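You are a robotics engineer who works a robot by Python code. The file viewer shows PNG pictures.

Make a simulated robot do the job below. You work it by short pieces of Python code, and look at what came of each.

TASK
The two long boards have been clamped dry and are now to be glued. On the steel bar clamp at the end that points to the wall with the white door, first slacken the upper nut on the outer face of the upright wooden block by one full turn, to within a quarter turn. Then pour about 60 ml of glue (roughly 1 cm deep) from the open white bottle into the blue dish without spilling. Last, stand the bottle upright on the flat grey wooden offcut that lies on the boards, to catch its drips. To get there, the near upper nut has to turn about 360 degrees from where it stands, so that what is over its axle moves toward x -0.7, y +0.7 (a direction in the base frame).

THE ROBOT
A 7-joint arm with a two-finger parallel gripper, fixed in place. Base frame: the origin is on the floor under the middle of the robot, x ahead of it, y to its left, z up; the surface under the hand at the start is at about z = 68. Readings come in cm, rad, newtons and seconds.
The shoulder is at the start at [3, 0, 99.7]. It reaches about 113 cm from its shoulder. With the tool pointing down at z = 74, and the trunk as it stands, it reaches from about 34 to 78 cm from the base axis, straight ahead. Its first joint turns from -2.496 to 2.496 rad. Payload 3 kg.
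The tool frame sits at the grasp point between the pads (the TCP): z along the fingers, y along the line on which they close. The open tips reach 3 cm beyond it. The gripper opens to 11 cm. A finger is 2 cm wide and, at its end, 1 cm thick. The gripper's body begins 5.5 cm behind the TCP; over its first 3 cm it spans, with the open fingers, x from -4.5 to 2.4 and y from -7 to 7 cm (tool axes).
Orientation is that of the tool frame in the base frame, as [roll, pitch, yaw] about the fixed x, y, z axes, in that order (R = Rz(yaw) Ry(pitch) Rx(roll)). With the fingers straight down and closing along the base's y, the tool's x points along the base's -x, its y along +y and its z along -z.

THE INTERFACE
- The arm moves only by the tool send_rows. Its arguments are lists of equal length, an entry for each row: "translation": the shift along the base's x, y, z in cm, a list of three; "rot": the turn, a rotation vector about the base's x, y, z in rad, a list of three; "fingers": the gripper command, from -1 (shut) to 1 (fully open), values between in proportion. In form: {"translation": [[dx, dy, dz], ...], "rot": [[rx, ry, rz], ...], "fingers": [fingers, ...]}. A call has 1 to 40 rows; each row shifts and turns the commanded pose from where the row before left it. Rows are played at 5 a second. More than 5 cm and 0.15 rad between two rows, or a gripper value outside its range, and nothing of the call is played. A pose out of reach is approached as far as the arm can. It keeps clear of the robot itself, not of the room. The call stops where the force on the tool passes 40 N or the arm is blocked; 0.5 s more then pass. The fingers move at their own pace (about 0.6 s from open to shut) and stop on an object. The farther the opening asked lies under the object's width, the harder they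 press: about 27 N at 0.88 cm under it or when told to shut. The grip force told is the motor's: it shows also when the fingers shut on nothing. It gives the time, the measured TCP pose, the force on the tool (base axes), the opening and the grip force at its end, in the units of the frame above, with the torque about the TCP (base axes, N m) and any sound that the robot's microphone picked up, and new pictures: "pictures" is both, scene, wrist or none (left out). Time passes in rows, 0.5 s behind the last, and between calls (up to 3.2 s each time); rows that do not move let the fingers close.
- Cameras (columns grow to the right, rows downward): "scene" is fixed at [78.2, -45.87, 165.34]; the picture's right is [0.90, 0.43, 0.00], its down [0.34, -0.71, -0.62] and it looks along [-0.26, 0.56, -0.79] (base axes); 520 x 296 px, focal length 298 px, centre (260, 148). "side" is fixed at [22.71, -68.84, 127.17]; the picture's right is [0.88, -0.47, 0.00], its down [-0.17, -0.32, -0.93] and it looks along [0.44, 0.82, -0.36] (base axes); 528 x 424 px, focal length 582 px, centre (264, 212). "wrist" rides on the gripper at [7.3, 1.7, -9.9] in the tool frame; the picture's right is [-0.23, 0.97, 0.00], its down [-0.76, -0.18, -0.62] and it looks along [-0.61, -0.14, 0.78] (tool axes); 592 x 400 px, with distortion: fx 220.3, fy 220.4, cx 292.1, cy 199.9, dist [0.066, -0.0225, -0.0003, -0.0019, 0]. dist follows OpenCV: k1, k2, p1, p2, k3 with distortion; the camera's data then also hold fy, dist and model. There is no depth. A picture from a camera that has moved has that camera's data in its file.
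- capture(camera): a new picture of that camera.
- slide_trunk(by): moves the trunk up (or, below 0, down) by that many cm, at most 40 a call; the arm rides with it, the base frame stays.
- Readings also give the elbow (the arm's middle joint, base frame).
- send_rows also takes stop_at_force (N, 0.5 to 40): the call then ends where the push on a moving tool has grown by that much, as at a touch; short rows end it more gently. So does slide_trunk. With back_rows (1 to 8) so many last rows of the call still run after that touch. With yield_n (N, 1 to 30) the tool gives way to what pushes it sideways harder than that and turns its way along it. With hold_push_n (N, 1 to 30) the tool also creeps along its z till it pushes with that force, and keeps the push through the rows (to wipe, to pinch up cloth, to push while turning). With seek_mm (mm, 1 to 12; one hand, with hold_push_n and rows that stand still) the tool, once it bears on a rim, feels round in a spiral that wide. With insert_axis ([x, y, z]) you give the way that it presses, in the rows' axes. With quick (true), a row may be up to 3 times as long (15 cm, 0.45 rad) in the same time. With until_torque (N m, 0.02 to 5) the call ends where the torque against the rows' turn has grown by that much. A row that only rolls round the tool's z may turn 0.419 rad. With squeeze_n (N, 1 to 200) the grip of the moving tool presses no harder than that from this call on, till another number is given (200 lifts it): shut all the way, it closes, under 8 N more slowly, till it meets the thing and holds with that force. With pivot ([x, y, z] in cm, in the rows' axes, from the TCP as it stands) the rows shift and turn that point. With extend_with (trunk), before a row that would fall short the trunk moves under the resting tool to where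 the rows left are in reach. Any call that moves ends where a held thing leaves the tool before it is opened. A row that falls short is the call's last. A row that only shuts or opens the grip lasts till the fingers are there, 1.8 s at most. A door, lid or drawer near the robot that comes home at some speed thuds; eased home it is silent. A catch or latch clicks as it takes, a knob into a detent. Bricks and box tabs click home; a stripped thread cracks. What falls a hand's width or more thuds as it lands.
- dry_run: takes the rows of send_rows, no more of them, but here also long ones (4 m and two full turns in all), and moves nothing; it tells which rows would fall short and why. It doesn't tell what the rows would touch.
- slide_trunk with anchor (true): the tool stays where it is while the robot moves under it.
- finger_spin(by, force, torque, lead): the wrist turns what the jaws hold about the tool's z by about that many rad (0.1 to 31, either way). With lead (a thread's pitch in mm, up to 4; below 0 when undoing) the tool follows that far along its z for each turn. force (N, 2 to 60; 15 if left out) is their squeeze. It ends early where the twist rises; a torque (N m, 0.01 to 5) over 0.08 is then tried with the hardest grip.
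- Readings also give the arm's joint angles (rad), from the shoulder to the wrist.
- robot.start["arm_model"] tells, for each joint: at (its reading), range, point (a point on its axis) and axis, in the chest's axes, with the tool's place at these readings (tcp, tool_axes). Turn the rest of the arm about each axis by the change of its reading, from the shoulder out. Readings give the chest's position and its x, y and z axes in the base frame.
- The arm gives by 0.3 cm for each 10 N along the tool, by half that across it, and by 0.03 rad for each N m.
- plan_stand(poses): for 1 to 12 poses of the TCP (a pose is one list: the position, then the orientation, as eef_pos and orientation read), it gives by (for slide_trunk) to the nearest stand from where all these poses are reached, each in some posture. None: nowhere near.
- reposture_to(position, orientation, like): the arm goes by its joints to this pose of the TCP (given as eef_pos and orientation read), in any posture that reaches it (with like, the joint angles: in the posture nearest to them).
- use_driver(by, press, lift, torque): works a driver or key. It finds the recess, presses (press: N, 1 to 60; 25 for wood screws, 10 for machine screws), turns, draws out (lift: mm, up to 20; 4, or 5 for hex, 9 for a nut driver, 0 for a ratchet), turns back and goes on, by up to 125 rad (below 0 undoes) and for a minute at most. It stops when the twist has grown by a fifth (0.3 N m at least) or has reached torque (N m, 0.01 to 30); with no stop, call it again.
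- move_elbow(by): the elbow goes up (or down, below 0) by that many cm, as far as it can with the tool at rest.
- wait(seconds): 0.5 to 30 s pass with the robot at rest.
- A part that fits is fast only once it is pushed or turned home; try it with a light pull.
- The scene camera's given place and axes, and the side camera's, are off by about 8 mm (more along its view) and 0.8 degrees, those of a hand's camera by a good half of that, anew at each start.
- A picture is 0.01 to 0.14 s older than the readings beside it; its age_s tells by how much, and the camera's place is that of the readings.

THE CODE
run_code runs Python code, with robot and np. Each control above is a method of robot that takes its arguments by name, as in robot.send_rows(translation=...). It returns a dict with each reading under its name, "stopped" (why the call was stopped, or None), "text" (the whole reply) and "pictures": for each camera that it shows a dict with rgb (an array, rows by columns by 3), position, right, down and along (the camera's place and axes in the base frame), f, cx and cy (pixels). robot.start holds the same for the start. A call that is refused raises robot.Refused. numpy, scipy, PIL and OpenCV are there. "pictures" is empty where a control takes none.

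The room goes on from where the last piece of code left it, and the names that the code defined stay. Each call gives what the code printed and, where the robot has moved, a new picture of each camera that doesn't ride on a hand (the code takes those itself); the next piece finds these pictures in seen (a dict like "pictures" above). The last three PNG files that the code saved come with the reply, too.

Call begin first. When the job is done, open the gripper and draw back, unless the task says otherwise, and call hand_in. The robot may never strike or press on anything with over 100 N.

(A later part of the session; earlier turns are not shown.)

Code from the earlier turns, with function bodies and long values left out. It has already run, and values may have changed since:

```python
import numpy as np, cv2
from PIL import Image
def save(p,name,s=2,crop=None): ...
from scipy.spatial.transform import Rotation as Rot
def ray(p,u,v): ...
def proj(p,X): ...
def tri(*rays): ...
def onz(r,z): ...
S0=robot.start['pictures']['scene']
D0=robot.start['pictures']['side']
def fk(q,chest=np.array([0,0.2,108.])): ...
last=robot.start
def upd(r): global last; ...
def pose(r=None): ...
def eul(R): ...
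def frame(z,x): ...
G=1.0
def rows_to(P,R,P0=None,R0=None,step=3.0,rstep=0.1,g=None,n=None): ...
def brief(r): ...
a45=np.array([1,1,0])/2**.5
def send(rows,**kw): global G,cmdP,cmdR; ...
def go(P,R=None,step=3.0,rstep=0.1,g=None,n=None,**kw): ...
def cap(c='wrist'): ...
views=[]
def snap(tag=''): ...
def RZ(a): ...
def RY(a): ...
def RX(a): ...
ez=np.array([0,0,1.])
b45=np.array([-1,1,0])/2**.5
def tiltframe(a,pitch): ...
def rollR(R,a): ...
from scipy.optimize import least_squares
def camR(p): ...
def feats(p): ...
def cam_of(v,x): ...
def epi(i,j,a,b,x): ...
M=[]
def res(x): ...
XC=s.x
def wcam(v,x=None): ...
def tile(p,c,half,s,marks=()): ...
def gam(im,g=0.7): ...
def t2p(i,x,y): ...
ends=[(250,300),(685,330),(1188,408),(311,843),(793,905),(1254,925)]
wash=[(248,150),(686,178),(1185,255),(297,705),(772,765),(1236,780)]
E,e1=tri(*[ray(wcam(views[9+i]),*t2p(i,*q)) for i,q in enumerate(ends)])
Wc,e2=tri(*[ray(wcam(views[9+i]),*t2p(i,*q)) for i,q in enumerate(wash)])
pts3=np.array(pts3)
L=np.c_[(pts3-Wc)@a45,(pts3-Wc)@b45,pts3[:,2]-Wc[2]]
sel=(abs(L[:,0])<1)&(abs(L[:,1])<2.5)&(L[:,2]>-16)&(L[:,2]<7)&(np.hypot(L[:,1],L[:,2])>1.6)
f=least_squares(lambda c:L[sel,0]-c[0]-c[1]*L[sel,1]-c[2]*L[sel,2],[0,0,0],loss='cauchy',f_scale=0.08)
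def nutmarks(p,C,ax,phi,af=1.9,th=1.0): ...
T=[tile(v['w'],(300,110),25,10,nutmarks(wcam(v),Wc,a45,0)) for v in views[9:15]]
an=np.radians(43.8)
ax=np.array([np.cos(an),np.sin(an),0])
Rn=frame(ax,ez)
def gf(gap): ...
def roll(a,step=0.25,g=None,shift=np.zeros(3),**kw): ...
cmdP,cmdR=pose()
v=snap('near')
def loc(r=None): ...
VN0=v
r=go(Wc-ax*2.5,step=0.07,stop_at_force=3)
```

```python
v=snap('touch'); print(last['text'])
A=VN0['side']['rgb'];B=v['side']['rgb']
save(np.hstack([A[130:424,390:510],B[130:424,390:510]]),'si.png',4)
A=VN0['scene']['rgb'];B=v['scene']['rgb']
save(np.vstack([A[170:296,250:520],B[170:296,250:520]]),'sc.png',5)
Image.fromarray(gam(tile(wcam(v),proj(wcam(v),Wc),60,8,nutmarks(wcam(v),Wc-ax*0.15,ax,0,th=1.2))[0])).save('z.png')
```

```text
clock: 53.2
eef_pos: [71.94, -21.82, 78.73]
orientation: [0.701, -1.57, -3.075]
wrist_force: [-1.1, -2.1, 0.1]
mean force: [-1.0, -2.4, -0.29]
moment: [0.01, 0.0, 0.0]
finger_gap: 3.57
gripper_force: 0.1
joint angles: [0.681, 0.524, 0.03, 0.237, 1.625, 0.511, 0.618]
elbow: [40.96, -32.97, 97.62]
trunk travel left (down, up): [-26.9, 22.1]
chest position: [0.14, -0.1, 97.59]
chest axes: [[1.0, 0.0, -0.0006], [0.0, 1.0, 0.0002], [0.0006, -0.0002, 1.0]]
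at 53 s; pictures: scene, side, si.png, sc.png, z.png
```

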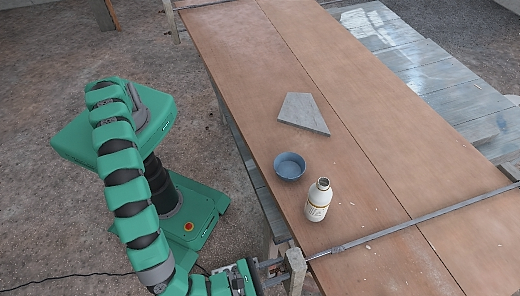

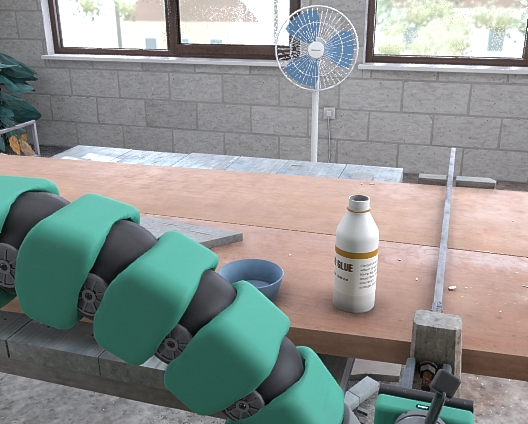

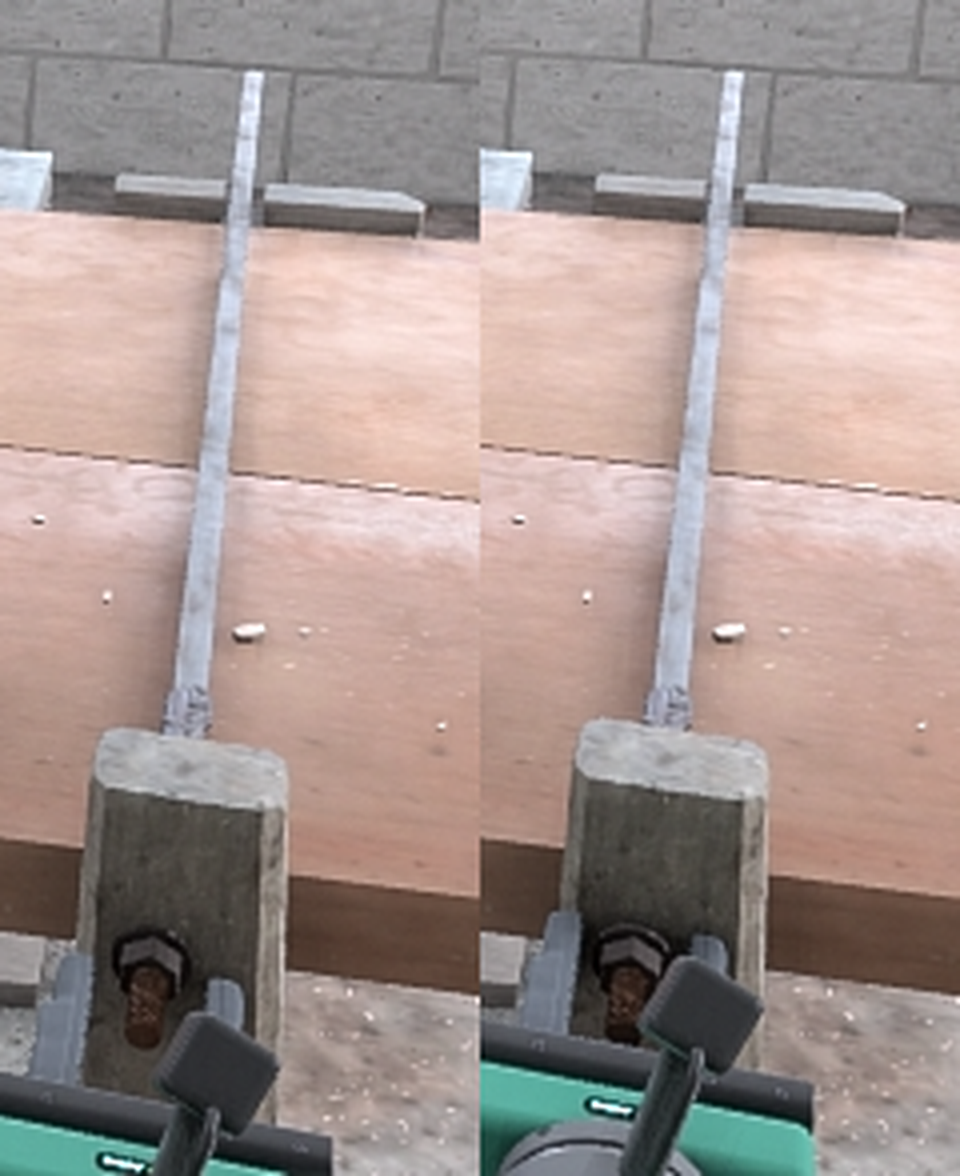

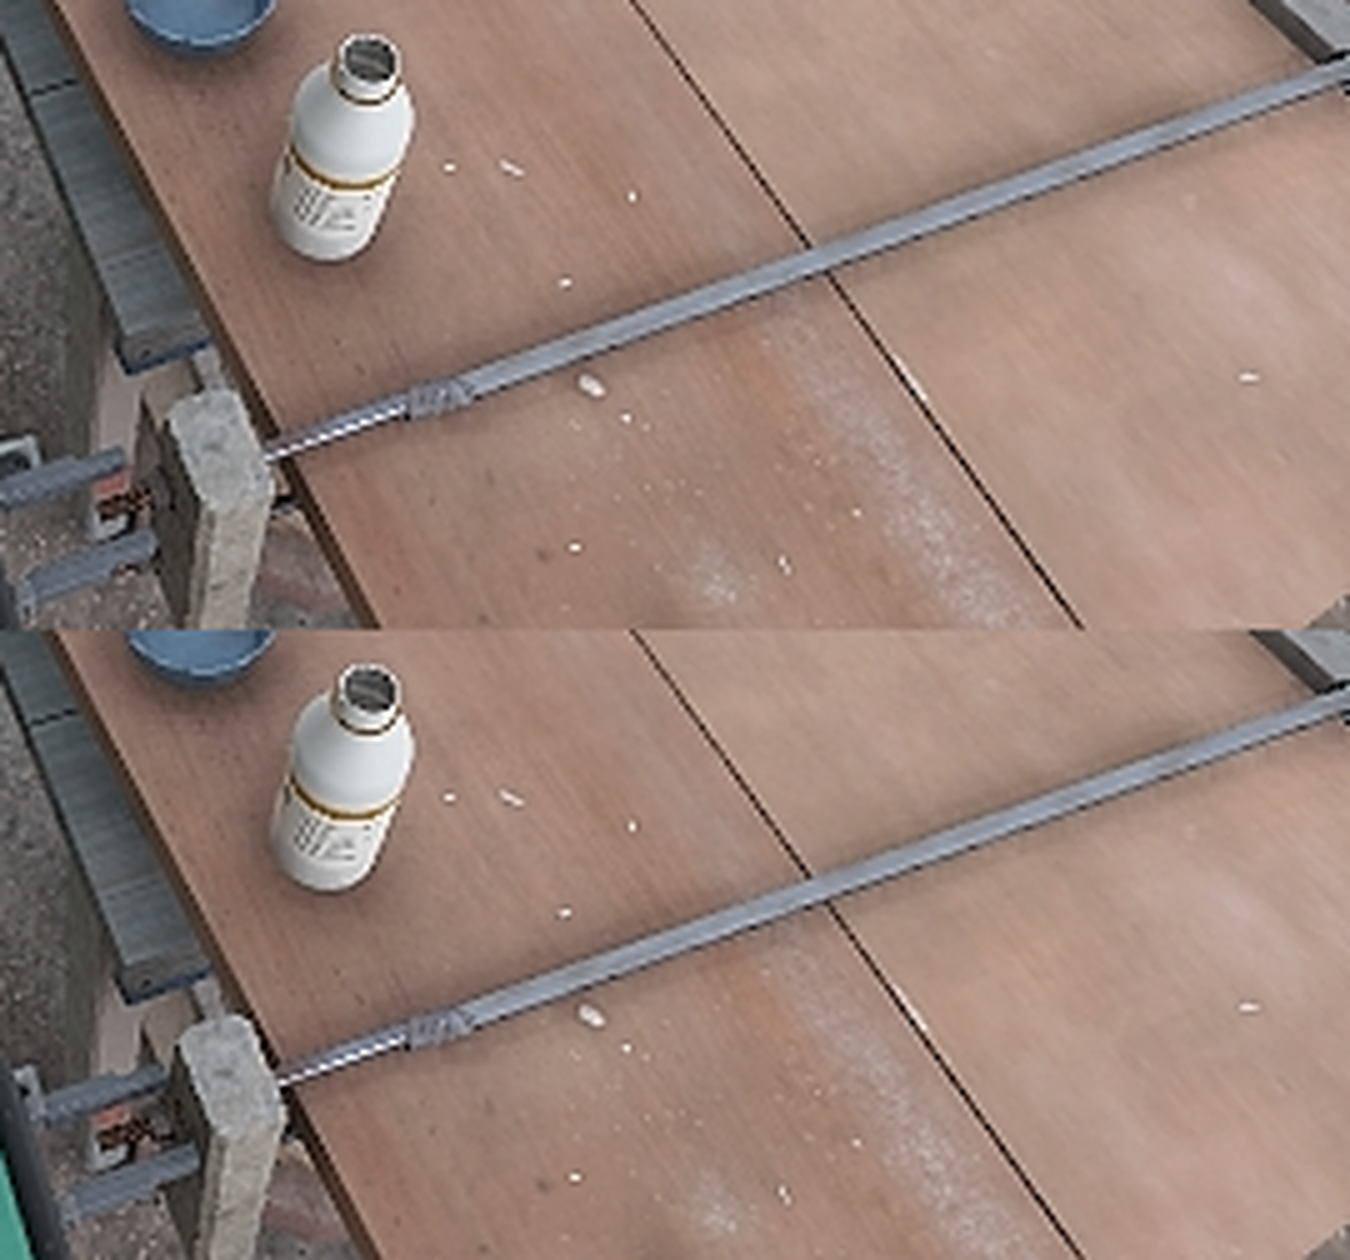

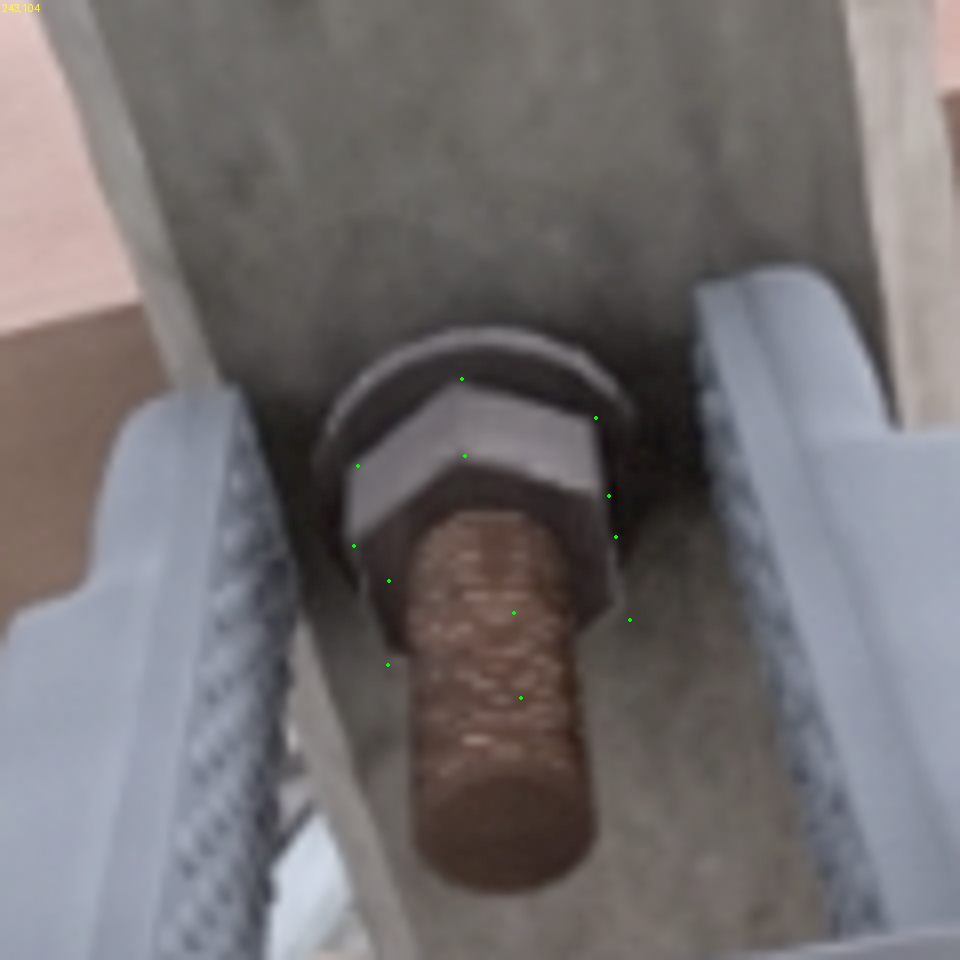

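```python
r=go(Wc-ax*3.5,step=0.15); v=snap('back'); print(last['text'],loc())
A=VN0['side']['rgb'];B=v['side']['rgb']
save(np.hstack([A[290:424,390:510],B[290:424,390:510]]),'si.png',6)
Image.fromarray(gam(tile(wcam(v),proj(wcam(v),Wc),60,8,nutmarks(wcam(v),Wc-ax*0.15,ax,0,th=1.2))[0])).save('z.png')
```

```text
clock: 55.4
eef_pos: [71.24, -22.46, 78.7]
orientation: [-2.589, -1.569, 0.211]
wrist_force: [-0.5, -0.6, -0.4]
mean force: [-0.2, 0.02, 0.3]
moment: [-0.03, -0.01, 0.02]
finger_gap: 3.6
gripper_force: 0.2
joint angles: [0.686, 0.522, 0.035, 0.241, 1.611, 0.515, 0.611]
elbow: [40.48, -33.2, 98.0]
trunk travel left (down, up): [-26.9, 22.1]
chest position: [0.14, -0.1, 97.59]
chest axes: [[1.0, 0.0, -0.0007], [0.0, 1.0, 0.0001], [0.0007, -0.0001, 1.0]] (array([-3.367,  0.017,  0.022]), array([-0.049, -0.088,  0.054]))
at 55 s; pictures: scene, side, si.png, z.png
```

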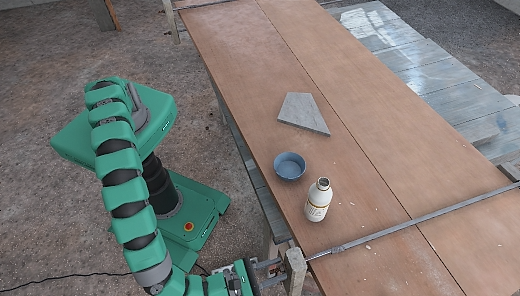

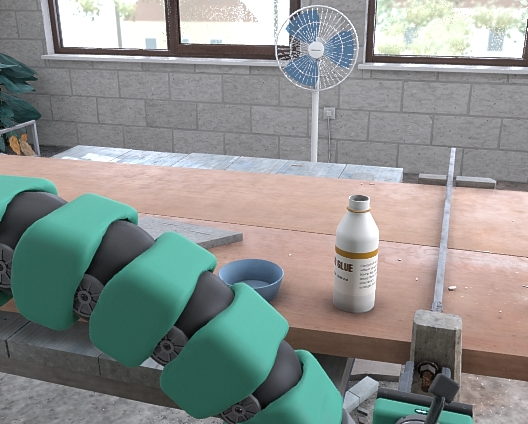

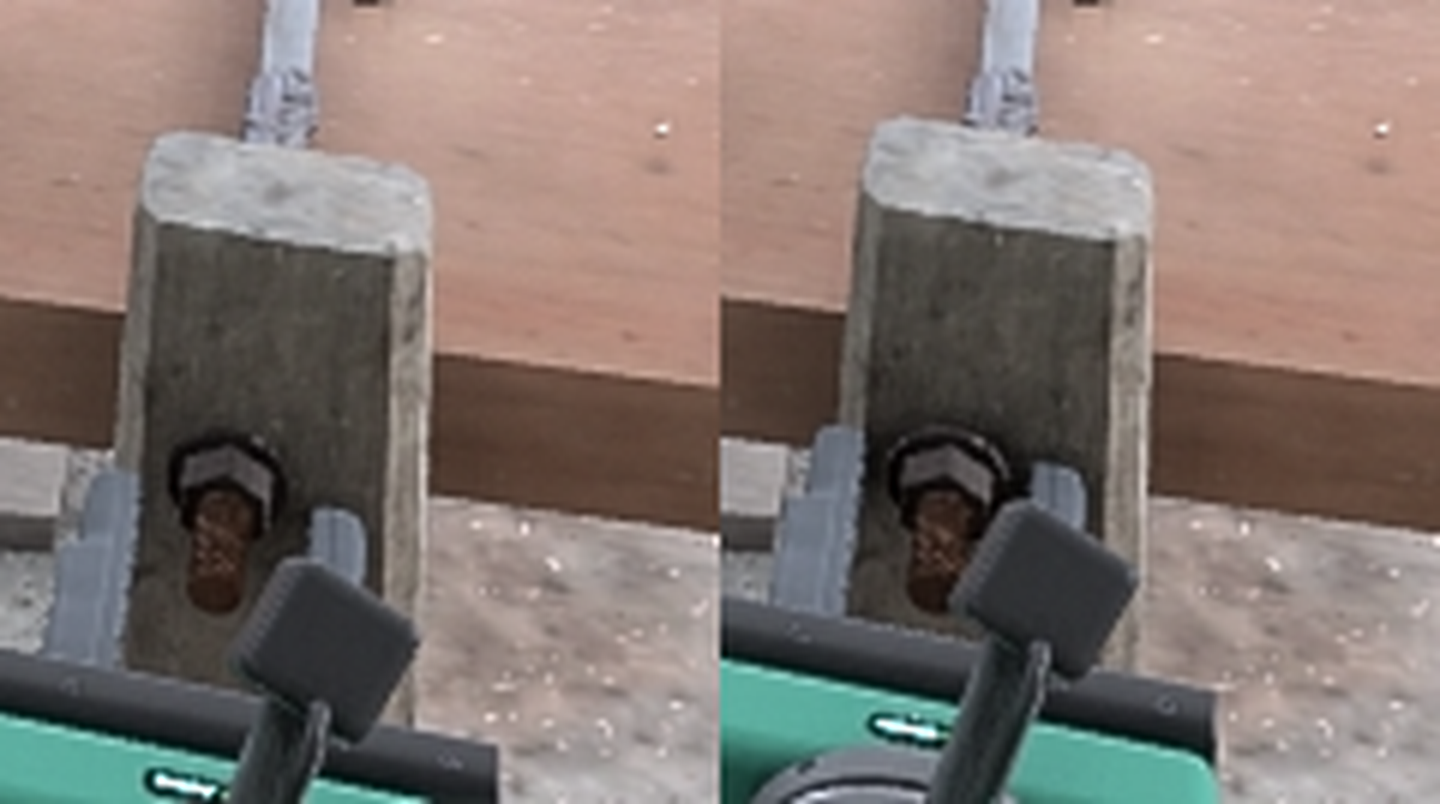

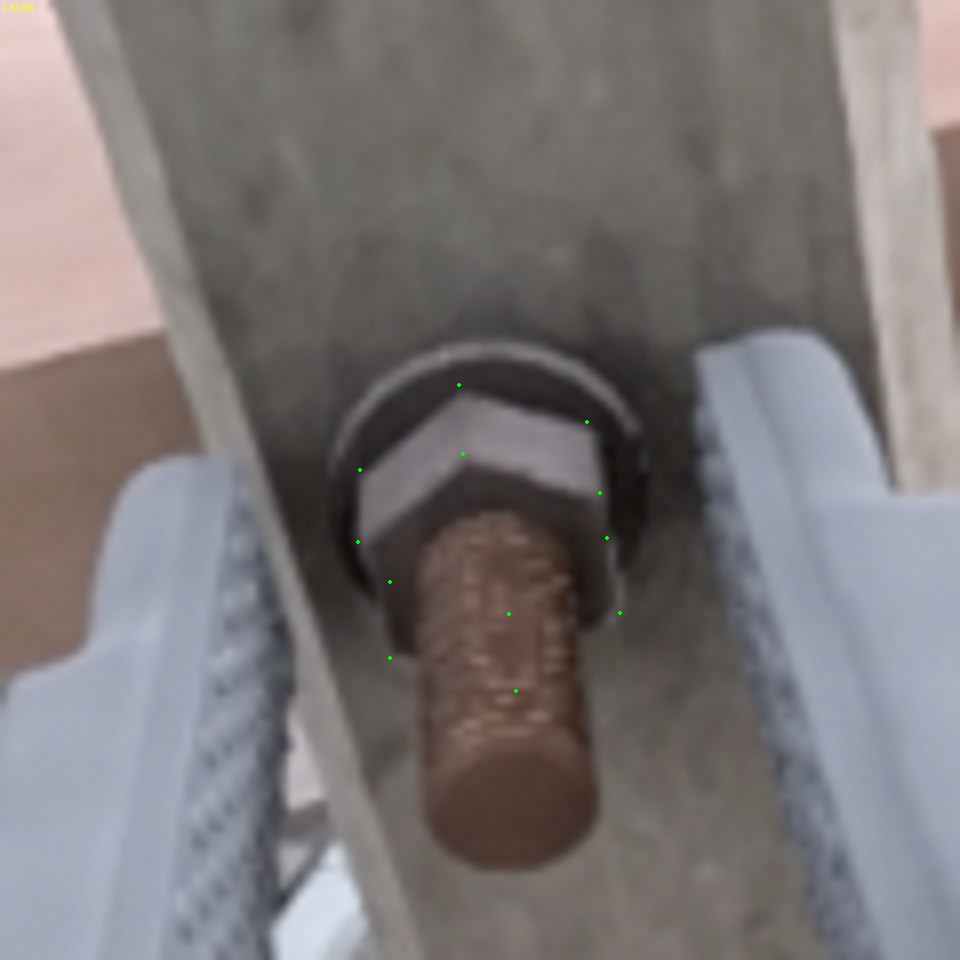

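```python
def still(n=2,g=None,**kw): return send(dict(translation=[[0,0,0]]*n,rot=[[0,0,0]]*n,fingers=[G if g is None else g]*n),**kw)
def st(r=None):
    r=r or last; l,a=loc(r); P,R=pose(r)
    rollang=np.degrees(np.arctan2(R[:,0]@Rn[:,1],R[:,0]@Rn[:,0]))
    print('loc',l,'roll %.1f'%rollang,'F',Rn.T@np.array(r.get('mean force',r['wrist_force'])),'M',Rn.T@np.array(r['moment']),'gap',r['finger_gap'],r['gripper_force'],r['stopped'], [x for x in r['text'].split('\n') if 'sound' in x or 'hear' in x])
r=go(Wc-ax*3.65,step=0.15); still(3); st()
still(6,g=-1); st()
ims=[]
def ztile(v): return gam(tile(wcam(v),proj(wcam(v),Wc),50,5)[0])
v=snap('g'); ims.append(ztile(v))
for k in range(3):
    roll(-np.radians(10),step=0.06); st()
v=snap('g'); ims.append(ztile(v)); st()
Image.fromarray(np.hstack(ims)).save('z.png')
```

```text
loc [-3.395  0.016 -0.038] roll 0.1 F [-0.16  -0.438 -0.023] M [ 0.01   0.014 -0.014] gap 3.6 0.1 None []
loc [-3.438  0.015 -0.028] roll 0.0 F [ 0.22  -0.719 -0.807] M [0.17  0.078 0.009] gap 1.85 26.8 None []
loc [-3.438  0.015 -0.038] roll -9.8 F [-0.3   -3.012 -1.407] M [-0.04   0.077  0.023] gap 1.85 26.9 None []
loc [-3.444  0.008 -0.038] roll -19.9 F [ 2.3   -2.467 -0.405] M [-0.02  -0.085  0.012] gap 1.85 27.7 None []
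loc [-3.444 -0.006 -0.038] roll -29.7 F [ 0.2   -4.181  0.407] M [-0.12   0.071 -0.013] gap 1.85 27.4 None []
loc [-3.451 -0.013 -0.038] roll -29.7 F [ 0.18  -3.001  0.093] M [ 0.08   0.177 -0.018] gap 1.85 26.9 None []
at 62 s; pictures: scene, side, z.png
```

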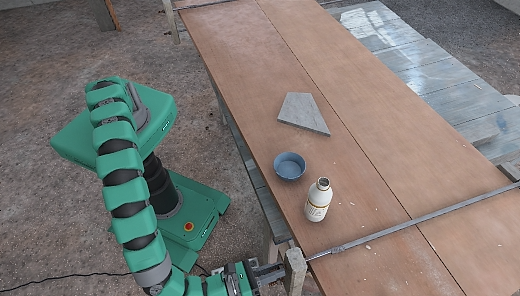

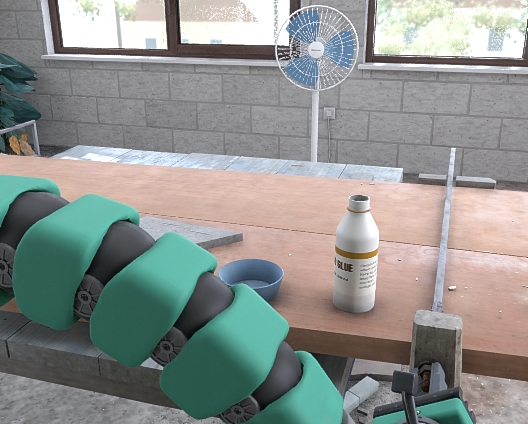

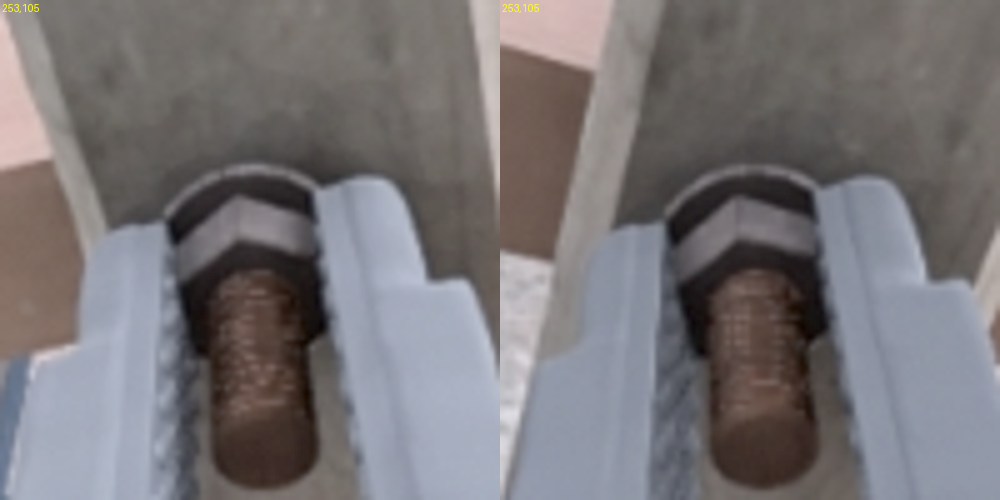

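```python
ims=[]
for k in range(5):
    r=roll(-np.radians(30),step=0.11,shift=-ax*0.015); st()
    v=snap('g'); ims.append(ztile(v))
    if r['stopped'] or r['finger_gap']>1.95 or np.linalg.norm(r['wrist_force'])>15: break
while len(ims)<6: ims.append(ims[0]*0)
Image.fromarray(np.vstack([np.hstack(ims[:3]),np.hstack(ims[3:])])).save('z.png')
```

```text
loc [-3.543 -0.036  0.232] roll -60.2 F [-0.1    1.38  -1.739] M [0.09  0.063 0.023] gap 1.85 26.9 None []
loc [-3.543  0.006  0.232] roll -90.1 F [ 0.7   -1.459 -1.233] M [0.17  0.006 0.05 ] gap 1.85 26.9 None []
loc [-3.558  0.006  0.232] roll -119.9 F [ 0.6   -1.303 -1.937] M [-0.07  -0.014  0.014] gap 1.85 26.9 None []
loc [-3.571 -0.009  0.232] roll -149.9 F [ 1.5   -1.375 -1.868] M [ 0.01  -0.17   0.025] gap 1.85 26.7 None []
loc [-3.578 -0.03   0.222] roll -180.0 F [ 0.4    1.452 -1.808] M [ 0.1   -0.028 -0.001] gap 1.85 27.3 None []
at 71 s; pictures: scene, side, z.png
```

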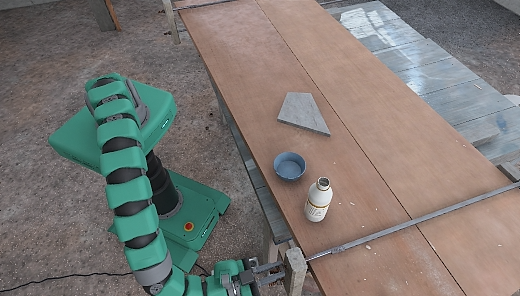

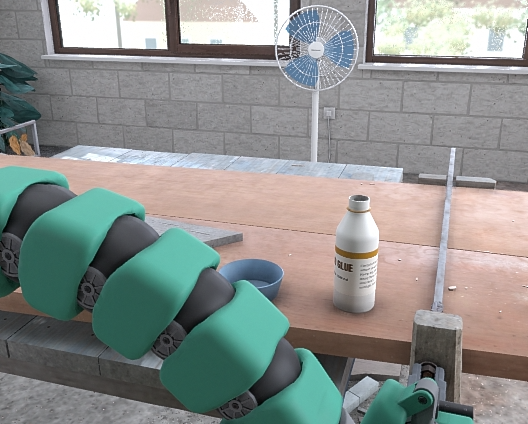

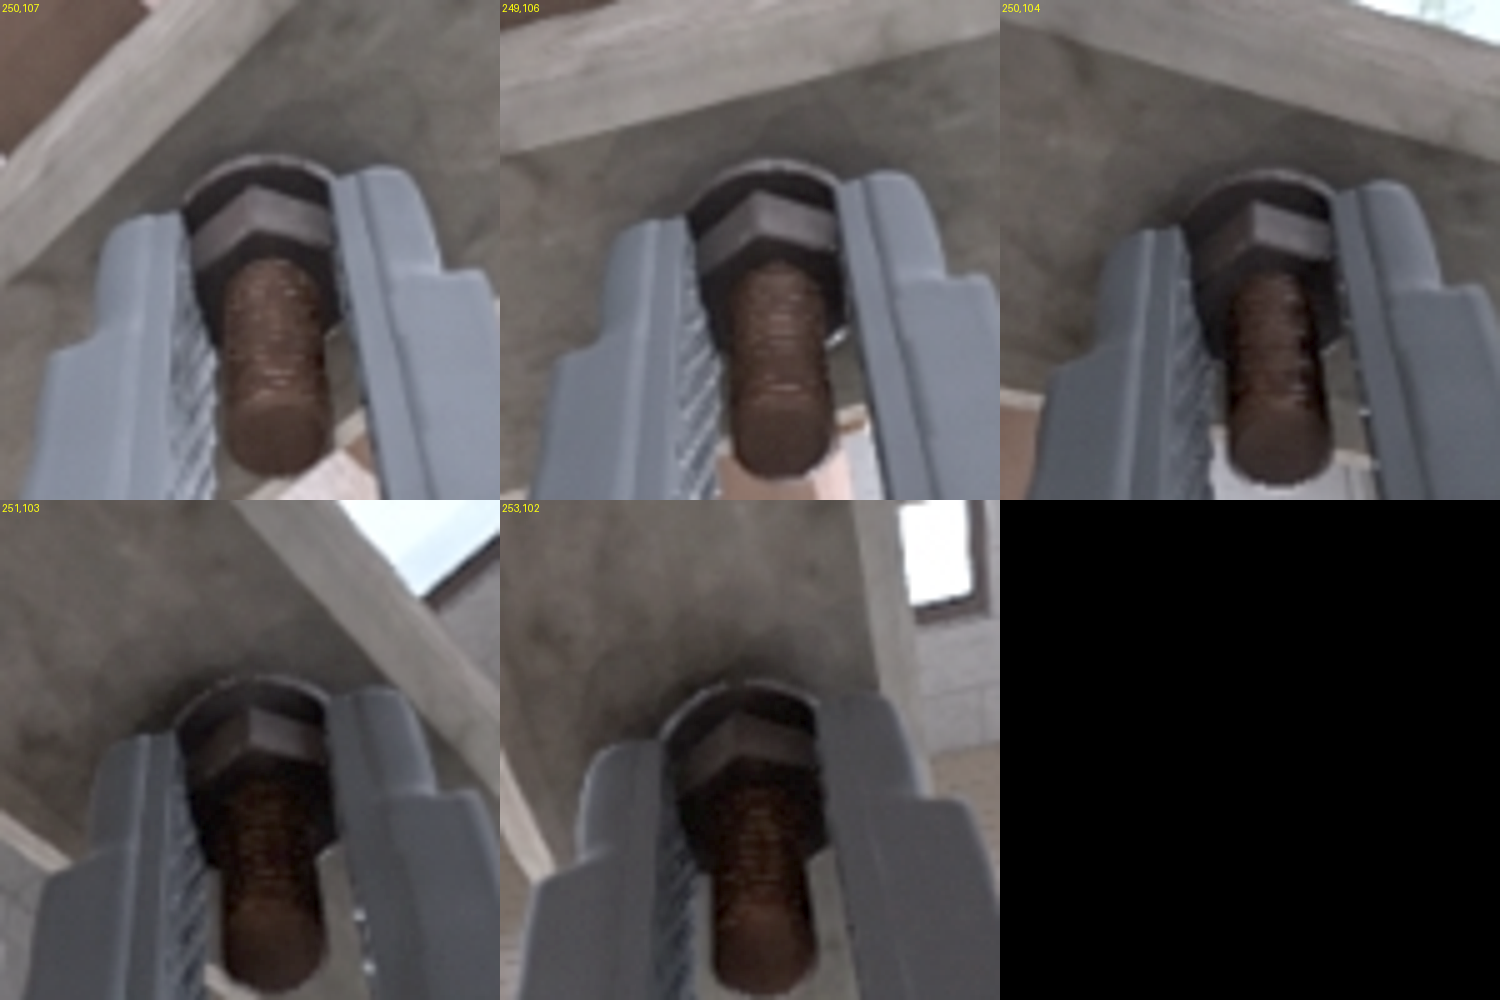

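```python
still(4,g=gf(3.8)); st()
ims=[]
v=snap('o'); ims.append(ztile(v))
for k in range(3):
    r=roll(np.radians(60),step=0.2); st()
    v=snap('o'); ims.append(ztile(v))
Image.fromarray(np.vstack([np.hstack(ims[:2]),np.hstack(ims[2:])])).save('z.png')
```

```text
loc [-3.521 -0.043  0.182] roll 180.0 F [0.07  0.542 0.117] M [ 0.01   0.001 -0.042] gap 3.82 0.1 None []
loc [-3.401 -0.047  0.062] roll -120.0 F [ 0.7    0.779 -0.054] M [-0.02   0.007 -0.007] gap 3.82 0.1 None []
loc [-3.495  0.071  0.122] roll -59.7 F [ 0.4   -0.647  0.482] M [ 0.01  -0.035 -0.008] gap 3.82 0.0 None []
loc [-3.51   0.099 -0.148] roll 0.5 F [-0.1    0.231 -0.915] M [-0.01  0.    0.  ] gap 3.82 0.1 None []
at 79 s; pictures: scene, side, z.png
```

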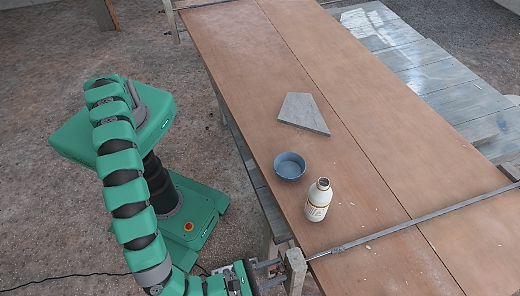

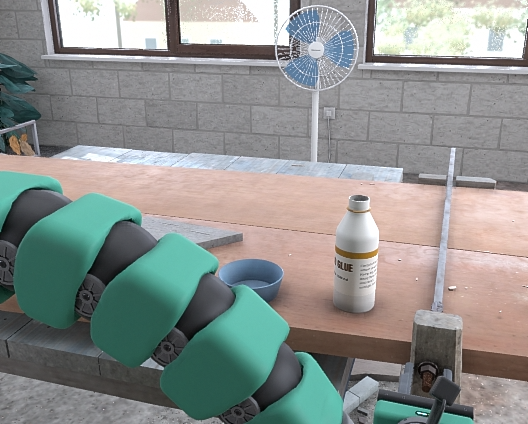

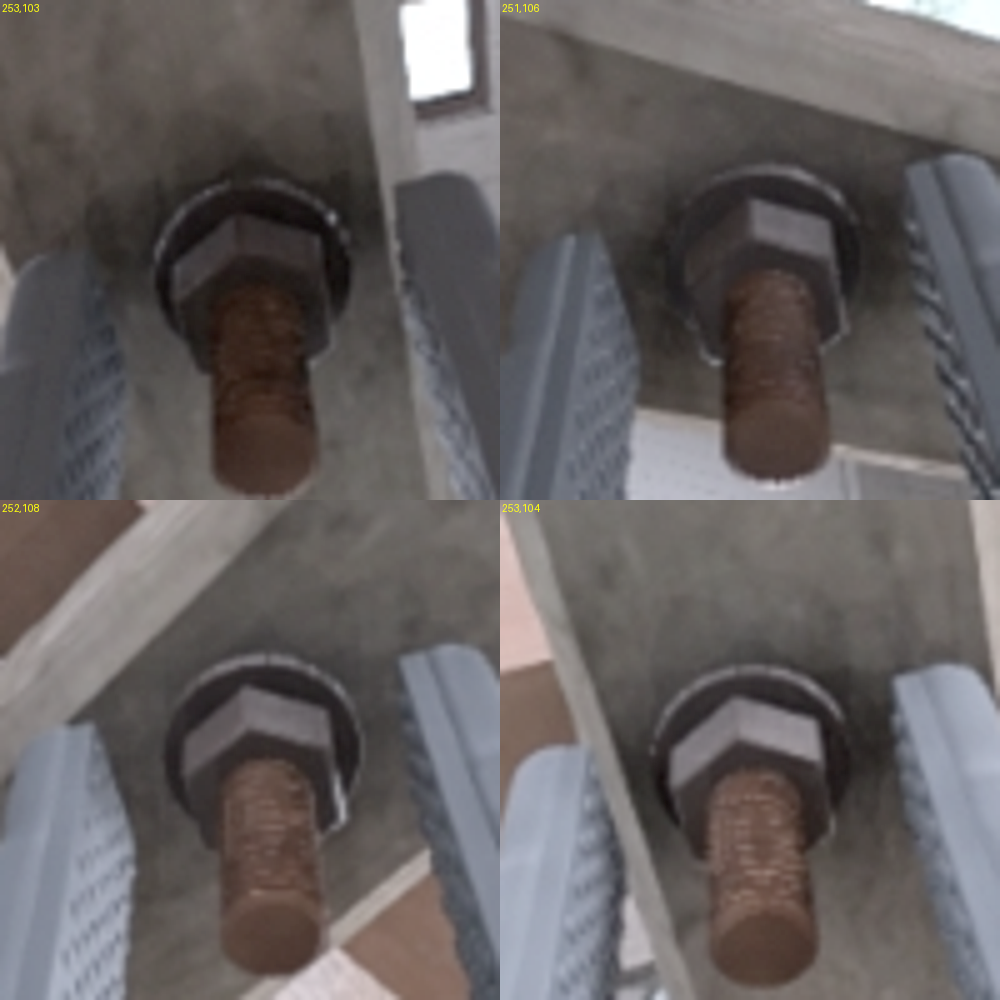

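```python
still(6,g=-1); st()
ims=[]
for k in range(6):
    r=roll(-np.radians(30),step=0.11,shift=-ax*0.012); st()
    v=snap('g'); ims.append(ztile(v))
    if r['stopped'] or r['finger_gap']>1.95 or np.linalg.norm(r['wrist_force'])>15: break
while len(ims)<6: ims.append(ims[0]*0)
Image.fromarray(np.vstack([np.hstack(ims[:3]),np.hstack(ims[3:])])).save('z.png')
```

```text
loc [-3.474  0.078 -0.148] roll 0.1 F [ 0.23   1.032 -1.308] M [ 0.09  -0.064  0.02 ] gap 1.82 27.4 None []
loc [-3.482  0.114 -0.128] roll -29.8 F [0.5   1.277 3.209] M [ 0.05  -0.163  0.004] gap 1.82 27.4 None []
loc [-3.41   0.044 -0.058] roll -60.0 F [ 0.2    2.018 -1.797] M [ 0.01  -0.205  0.017] gap 1.82 27.3 None []
loc [-3.592 -0.016  0.052] roll -89.8 F [ 0.1   -0.58   0.695] M [ 0.13  -0.071  0.027] gap 1.82 26.9 None []
loc [-3.607 -0.016  0.092] roll -119.7 F [ 3.2   -1.604 -1.094] M [0.15  0.078 0.009] gap 1.81 27.1 None []
loc [-3.523  0.056  0.142] roll -150.0 F [ 5.8   -1.726  1.378] M [0.17  0.12  0.024] gap 1.82 27.3 None []
loc [-3.531  0.091  0.142] roll -179.9 F [ 4.6   -0.386 -1.847] M [ 0.    -0.     0.014] gap 1.82 27.1 None []
at 92 s; pictures: scene, side, z.png
```

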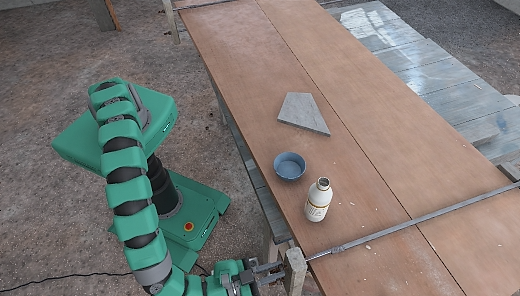

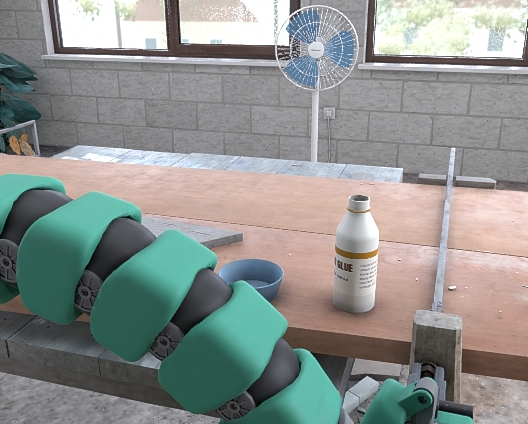

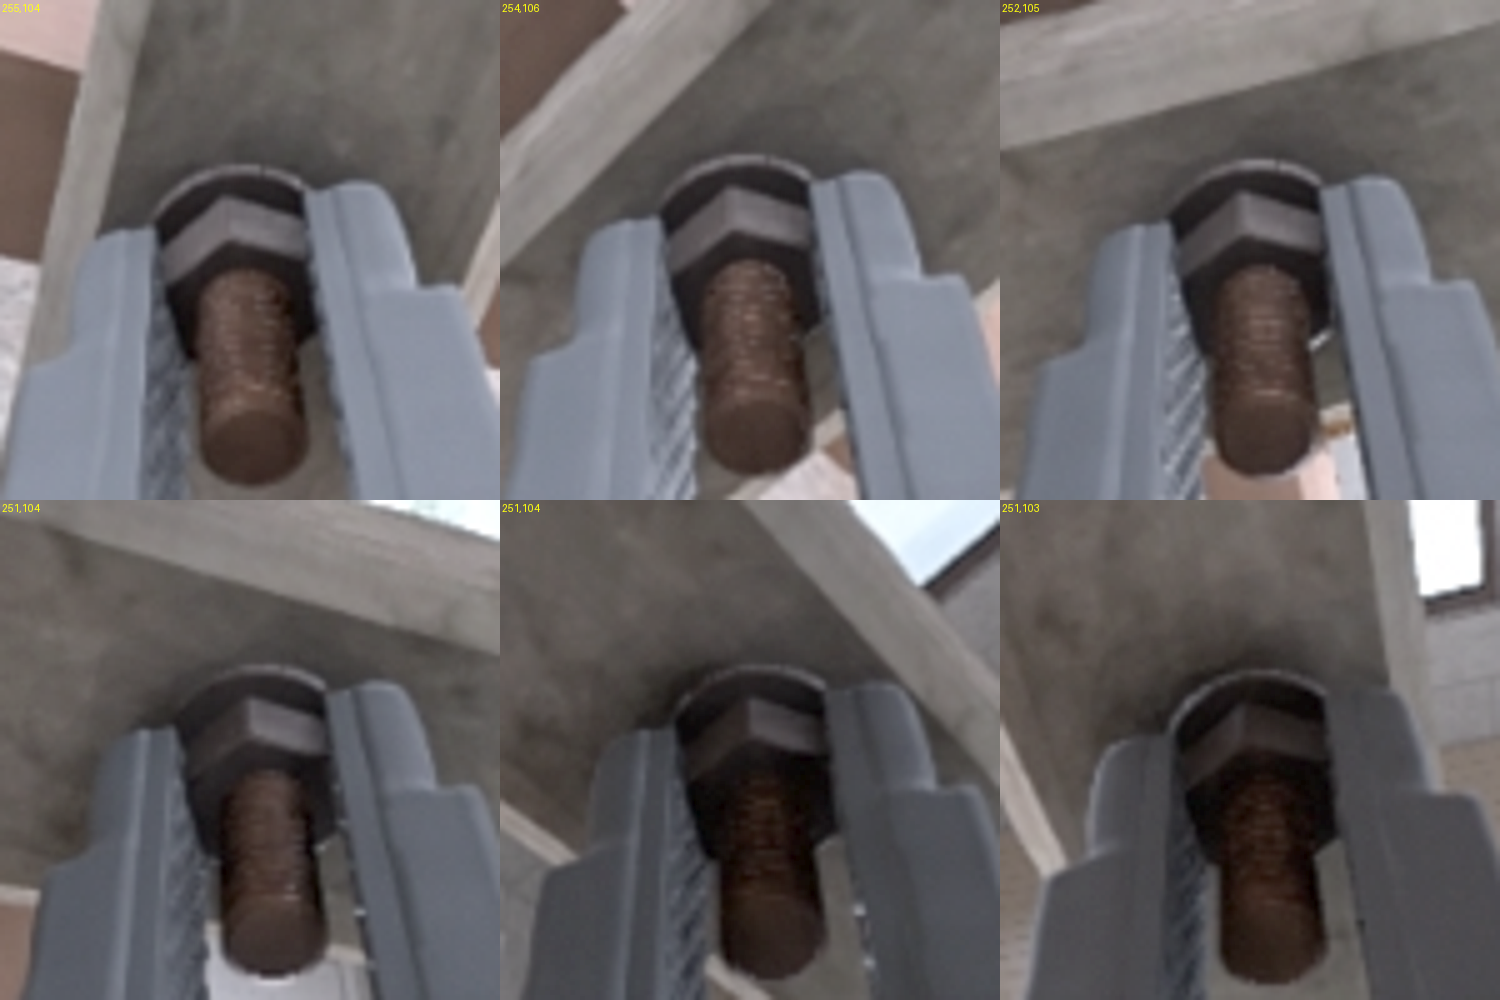

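```python
still(4,g=gf(4.2)); st()
go(Wc-ax*9,step=1.0); st()
roll(np.pi,step=0.25,g=1); st()
go(Wc-ax*7,Rn,step=1.0); v=snap('blk'); st()
save(v['w'],'w.png',2)
lat=np.cross(ez,ax)
p=wcam(v)
ms=[proj(p,Wc+ax*0.6+lat*l+ez*z) for l in np.arange(-4,4.1,1) for z in(0,3)]
Image.fromarray(gam(tile(p,proj(p,Wc),90,6,ms)[0])).save('z.png')
```

```text
loc [-3.541 -0.107  0.082] roll 179.6 F [ 1.    -0.724 -0.206] M [-0.01   0.022 -0.021] gap 4.23 0.1 None []
loc [-8.513 -0.105 -0.038] roll -179.7 F [ 0.1    0.361 -0.346] M [ 0.    -0.028 -0.001] gap 4.23 0.1 None []
loc [-8.492 -0.098  0.002] roll 0.6 F [ 0.2    0.857 -0.406] M [ 0.01  -0.035 -0.036] gap 11.02 0.1 None []
loc [-6.673  0.153 -0.138] roll 0.3 F [-0.3    0.163 -0.032] M [0.    0.014 0.   ] gap 11.02 0.0 None []
at 100 s; pictures: scene, side, w.png, z.png
```

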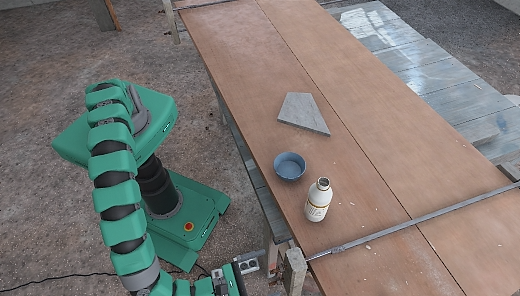

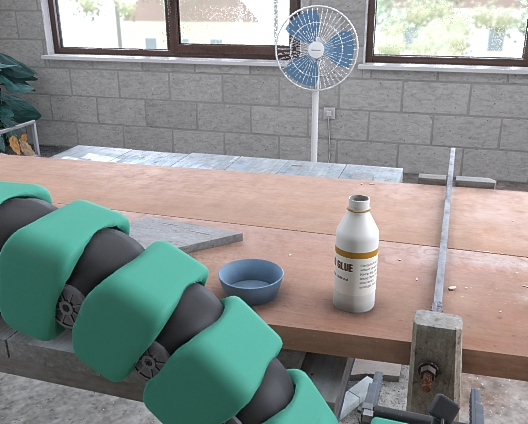

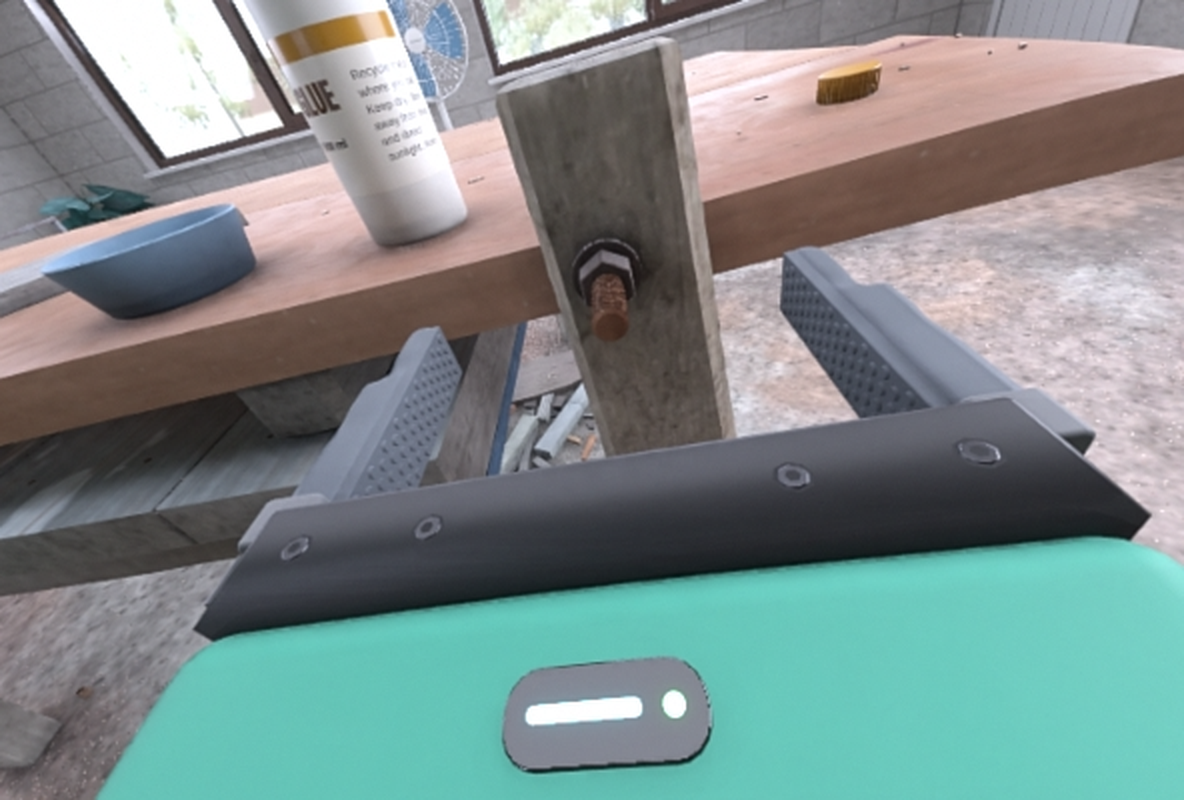

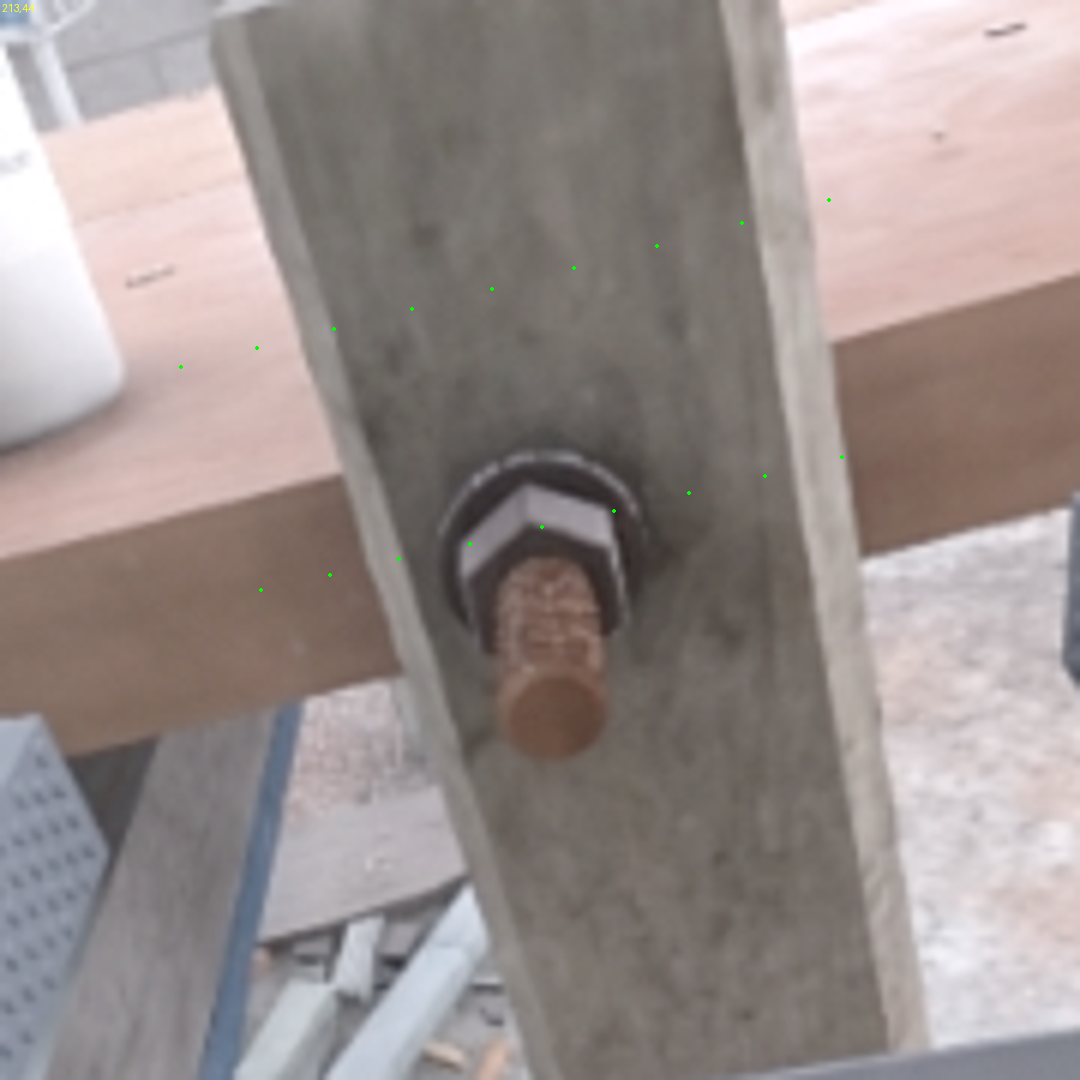

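```python
def shift_est(A,B,box):
    a=cv2.cvtColor(A.astype(np.uint8),cv2.COLOR_RGB2GRAY).astype(np.float32);b=cv2.cvtColor(B.astype(np.uint8),cv2.COLOR_RGB2GRAY).astype(np.float32)
    a=cv2.resize(a,None,fx=6,fy=6,interpolation=cv2.INTER_CUBIC);b=cv2.resize(b,None,fx=6,fy=6,interpolation=cv2.INTER_CUBIC)
    x0,y0,x1,y1=[6*k for k in box];m=36
    res=cv2.matchTemplate(b[y0-m:y1+m,x0-m:x1+m],a[y0:y1,x0:x1],cv2.TM_CCOEFF_NORMED)
    _,mx,_,l=cv2.minMaxLoc(res);return (np.array(l)-m)/6,mx
bt=np.array([75.3,-18.8,85.])
print(shift_est(D0['rgb'],v['side']['rgb'],(418,316,458,335)),proj(D0,bt+ax)-proj(D0,bt))
print(shift_est(S0['rgb'],v['scene']['rgb'],(283,247,305,272)),proj(S0,bt+ax)-proj(S0,bt))
Pb=Wc-lat*0.9+ez*1.0
go(Pb-ax*6,step=0.8); r=go(Pb-ax*0.9,step=0.4,stop_at_force=2.5); still(2); st()
r=still(8,g=-1,squeeze_n=10); st()
v=snap('blk'); save(v['w'],'w.png',2)
print(shift_est(D0['rgb'],v['side']['rgb'],(418,316,458,335)))
```

```text
(array([ 0.333, -2.667]), 0.9887996912002563) [ 0.415 -3.651]
(array([ 2.333, -0.667]), 0.8694078326225281) [ 3.471 -1.212]
loc [-0.588 -0.943  0.892] roll 0.2 F [ 0.01  -0.32   0.071] M [0.03  0.028 0.029] gap 11.02 0.1 None []
loc [-0.739 -0.826  0.972] roll -0.1 F [-0.12  -1.016 -0.467] M [-0.11  -0.029  0.014] gap 7.01 8.6 None []
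(array([ 0.5  , -2.667]), 0.9887776374816895)
at 110 s; pictures: scene, side, w.png
```

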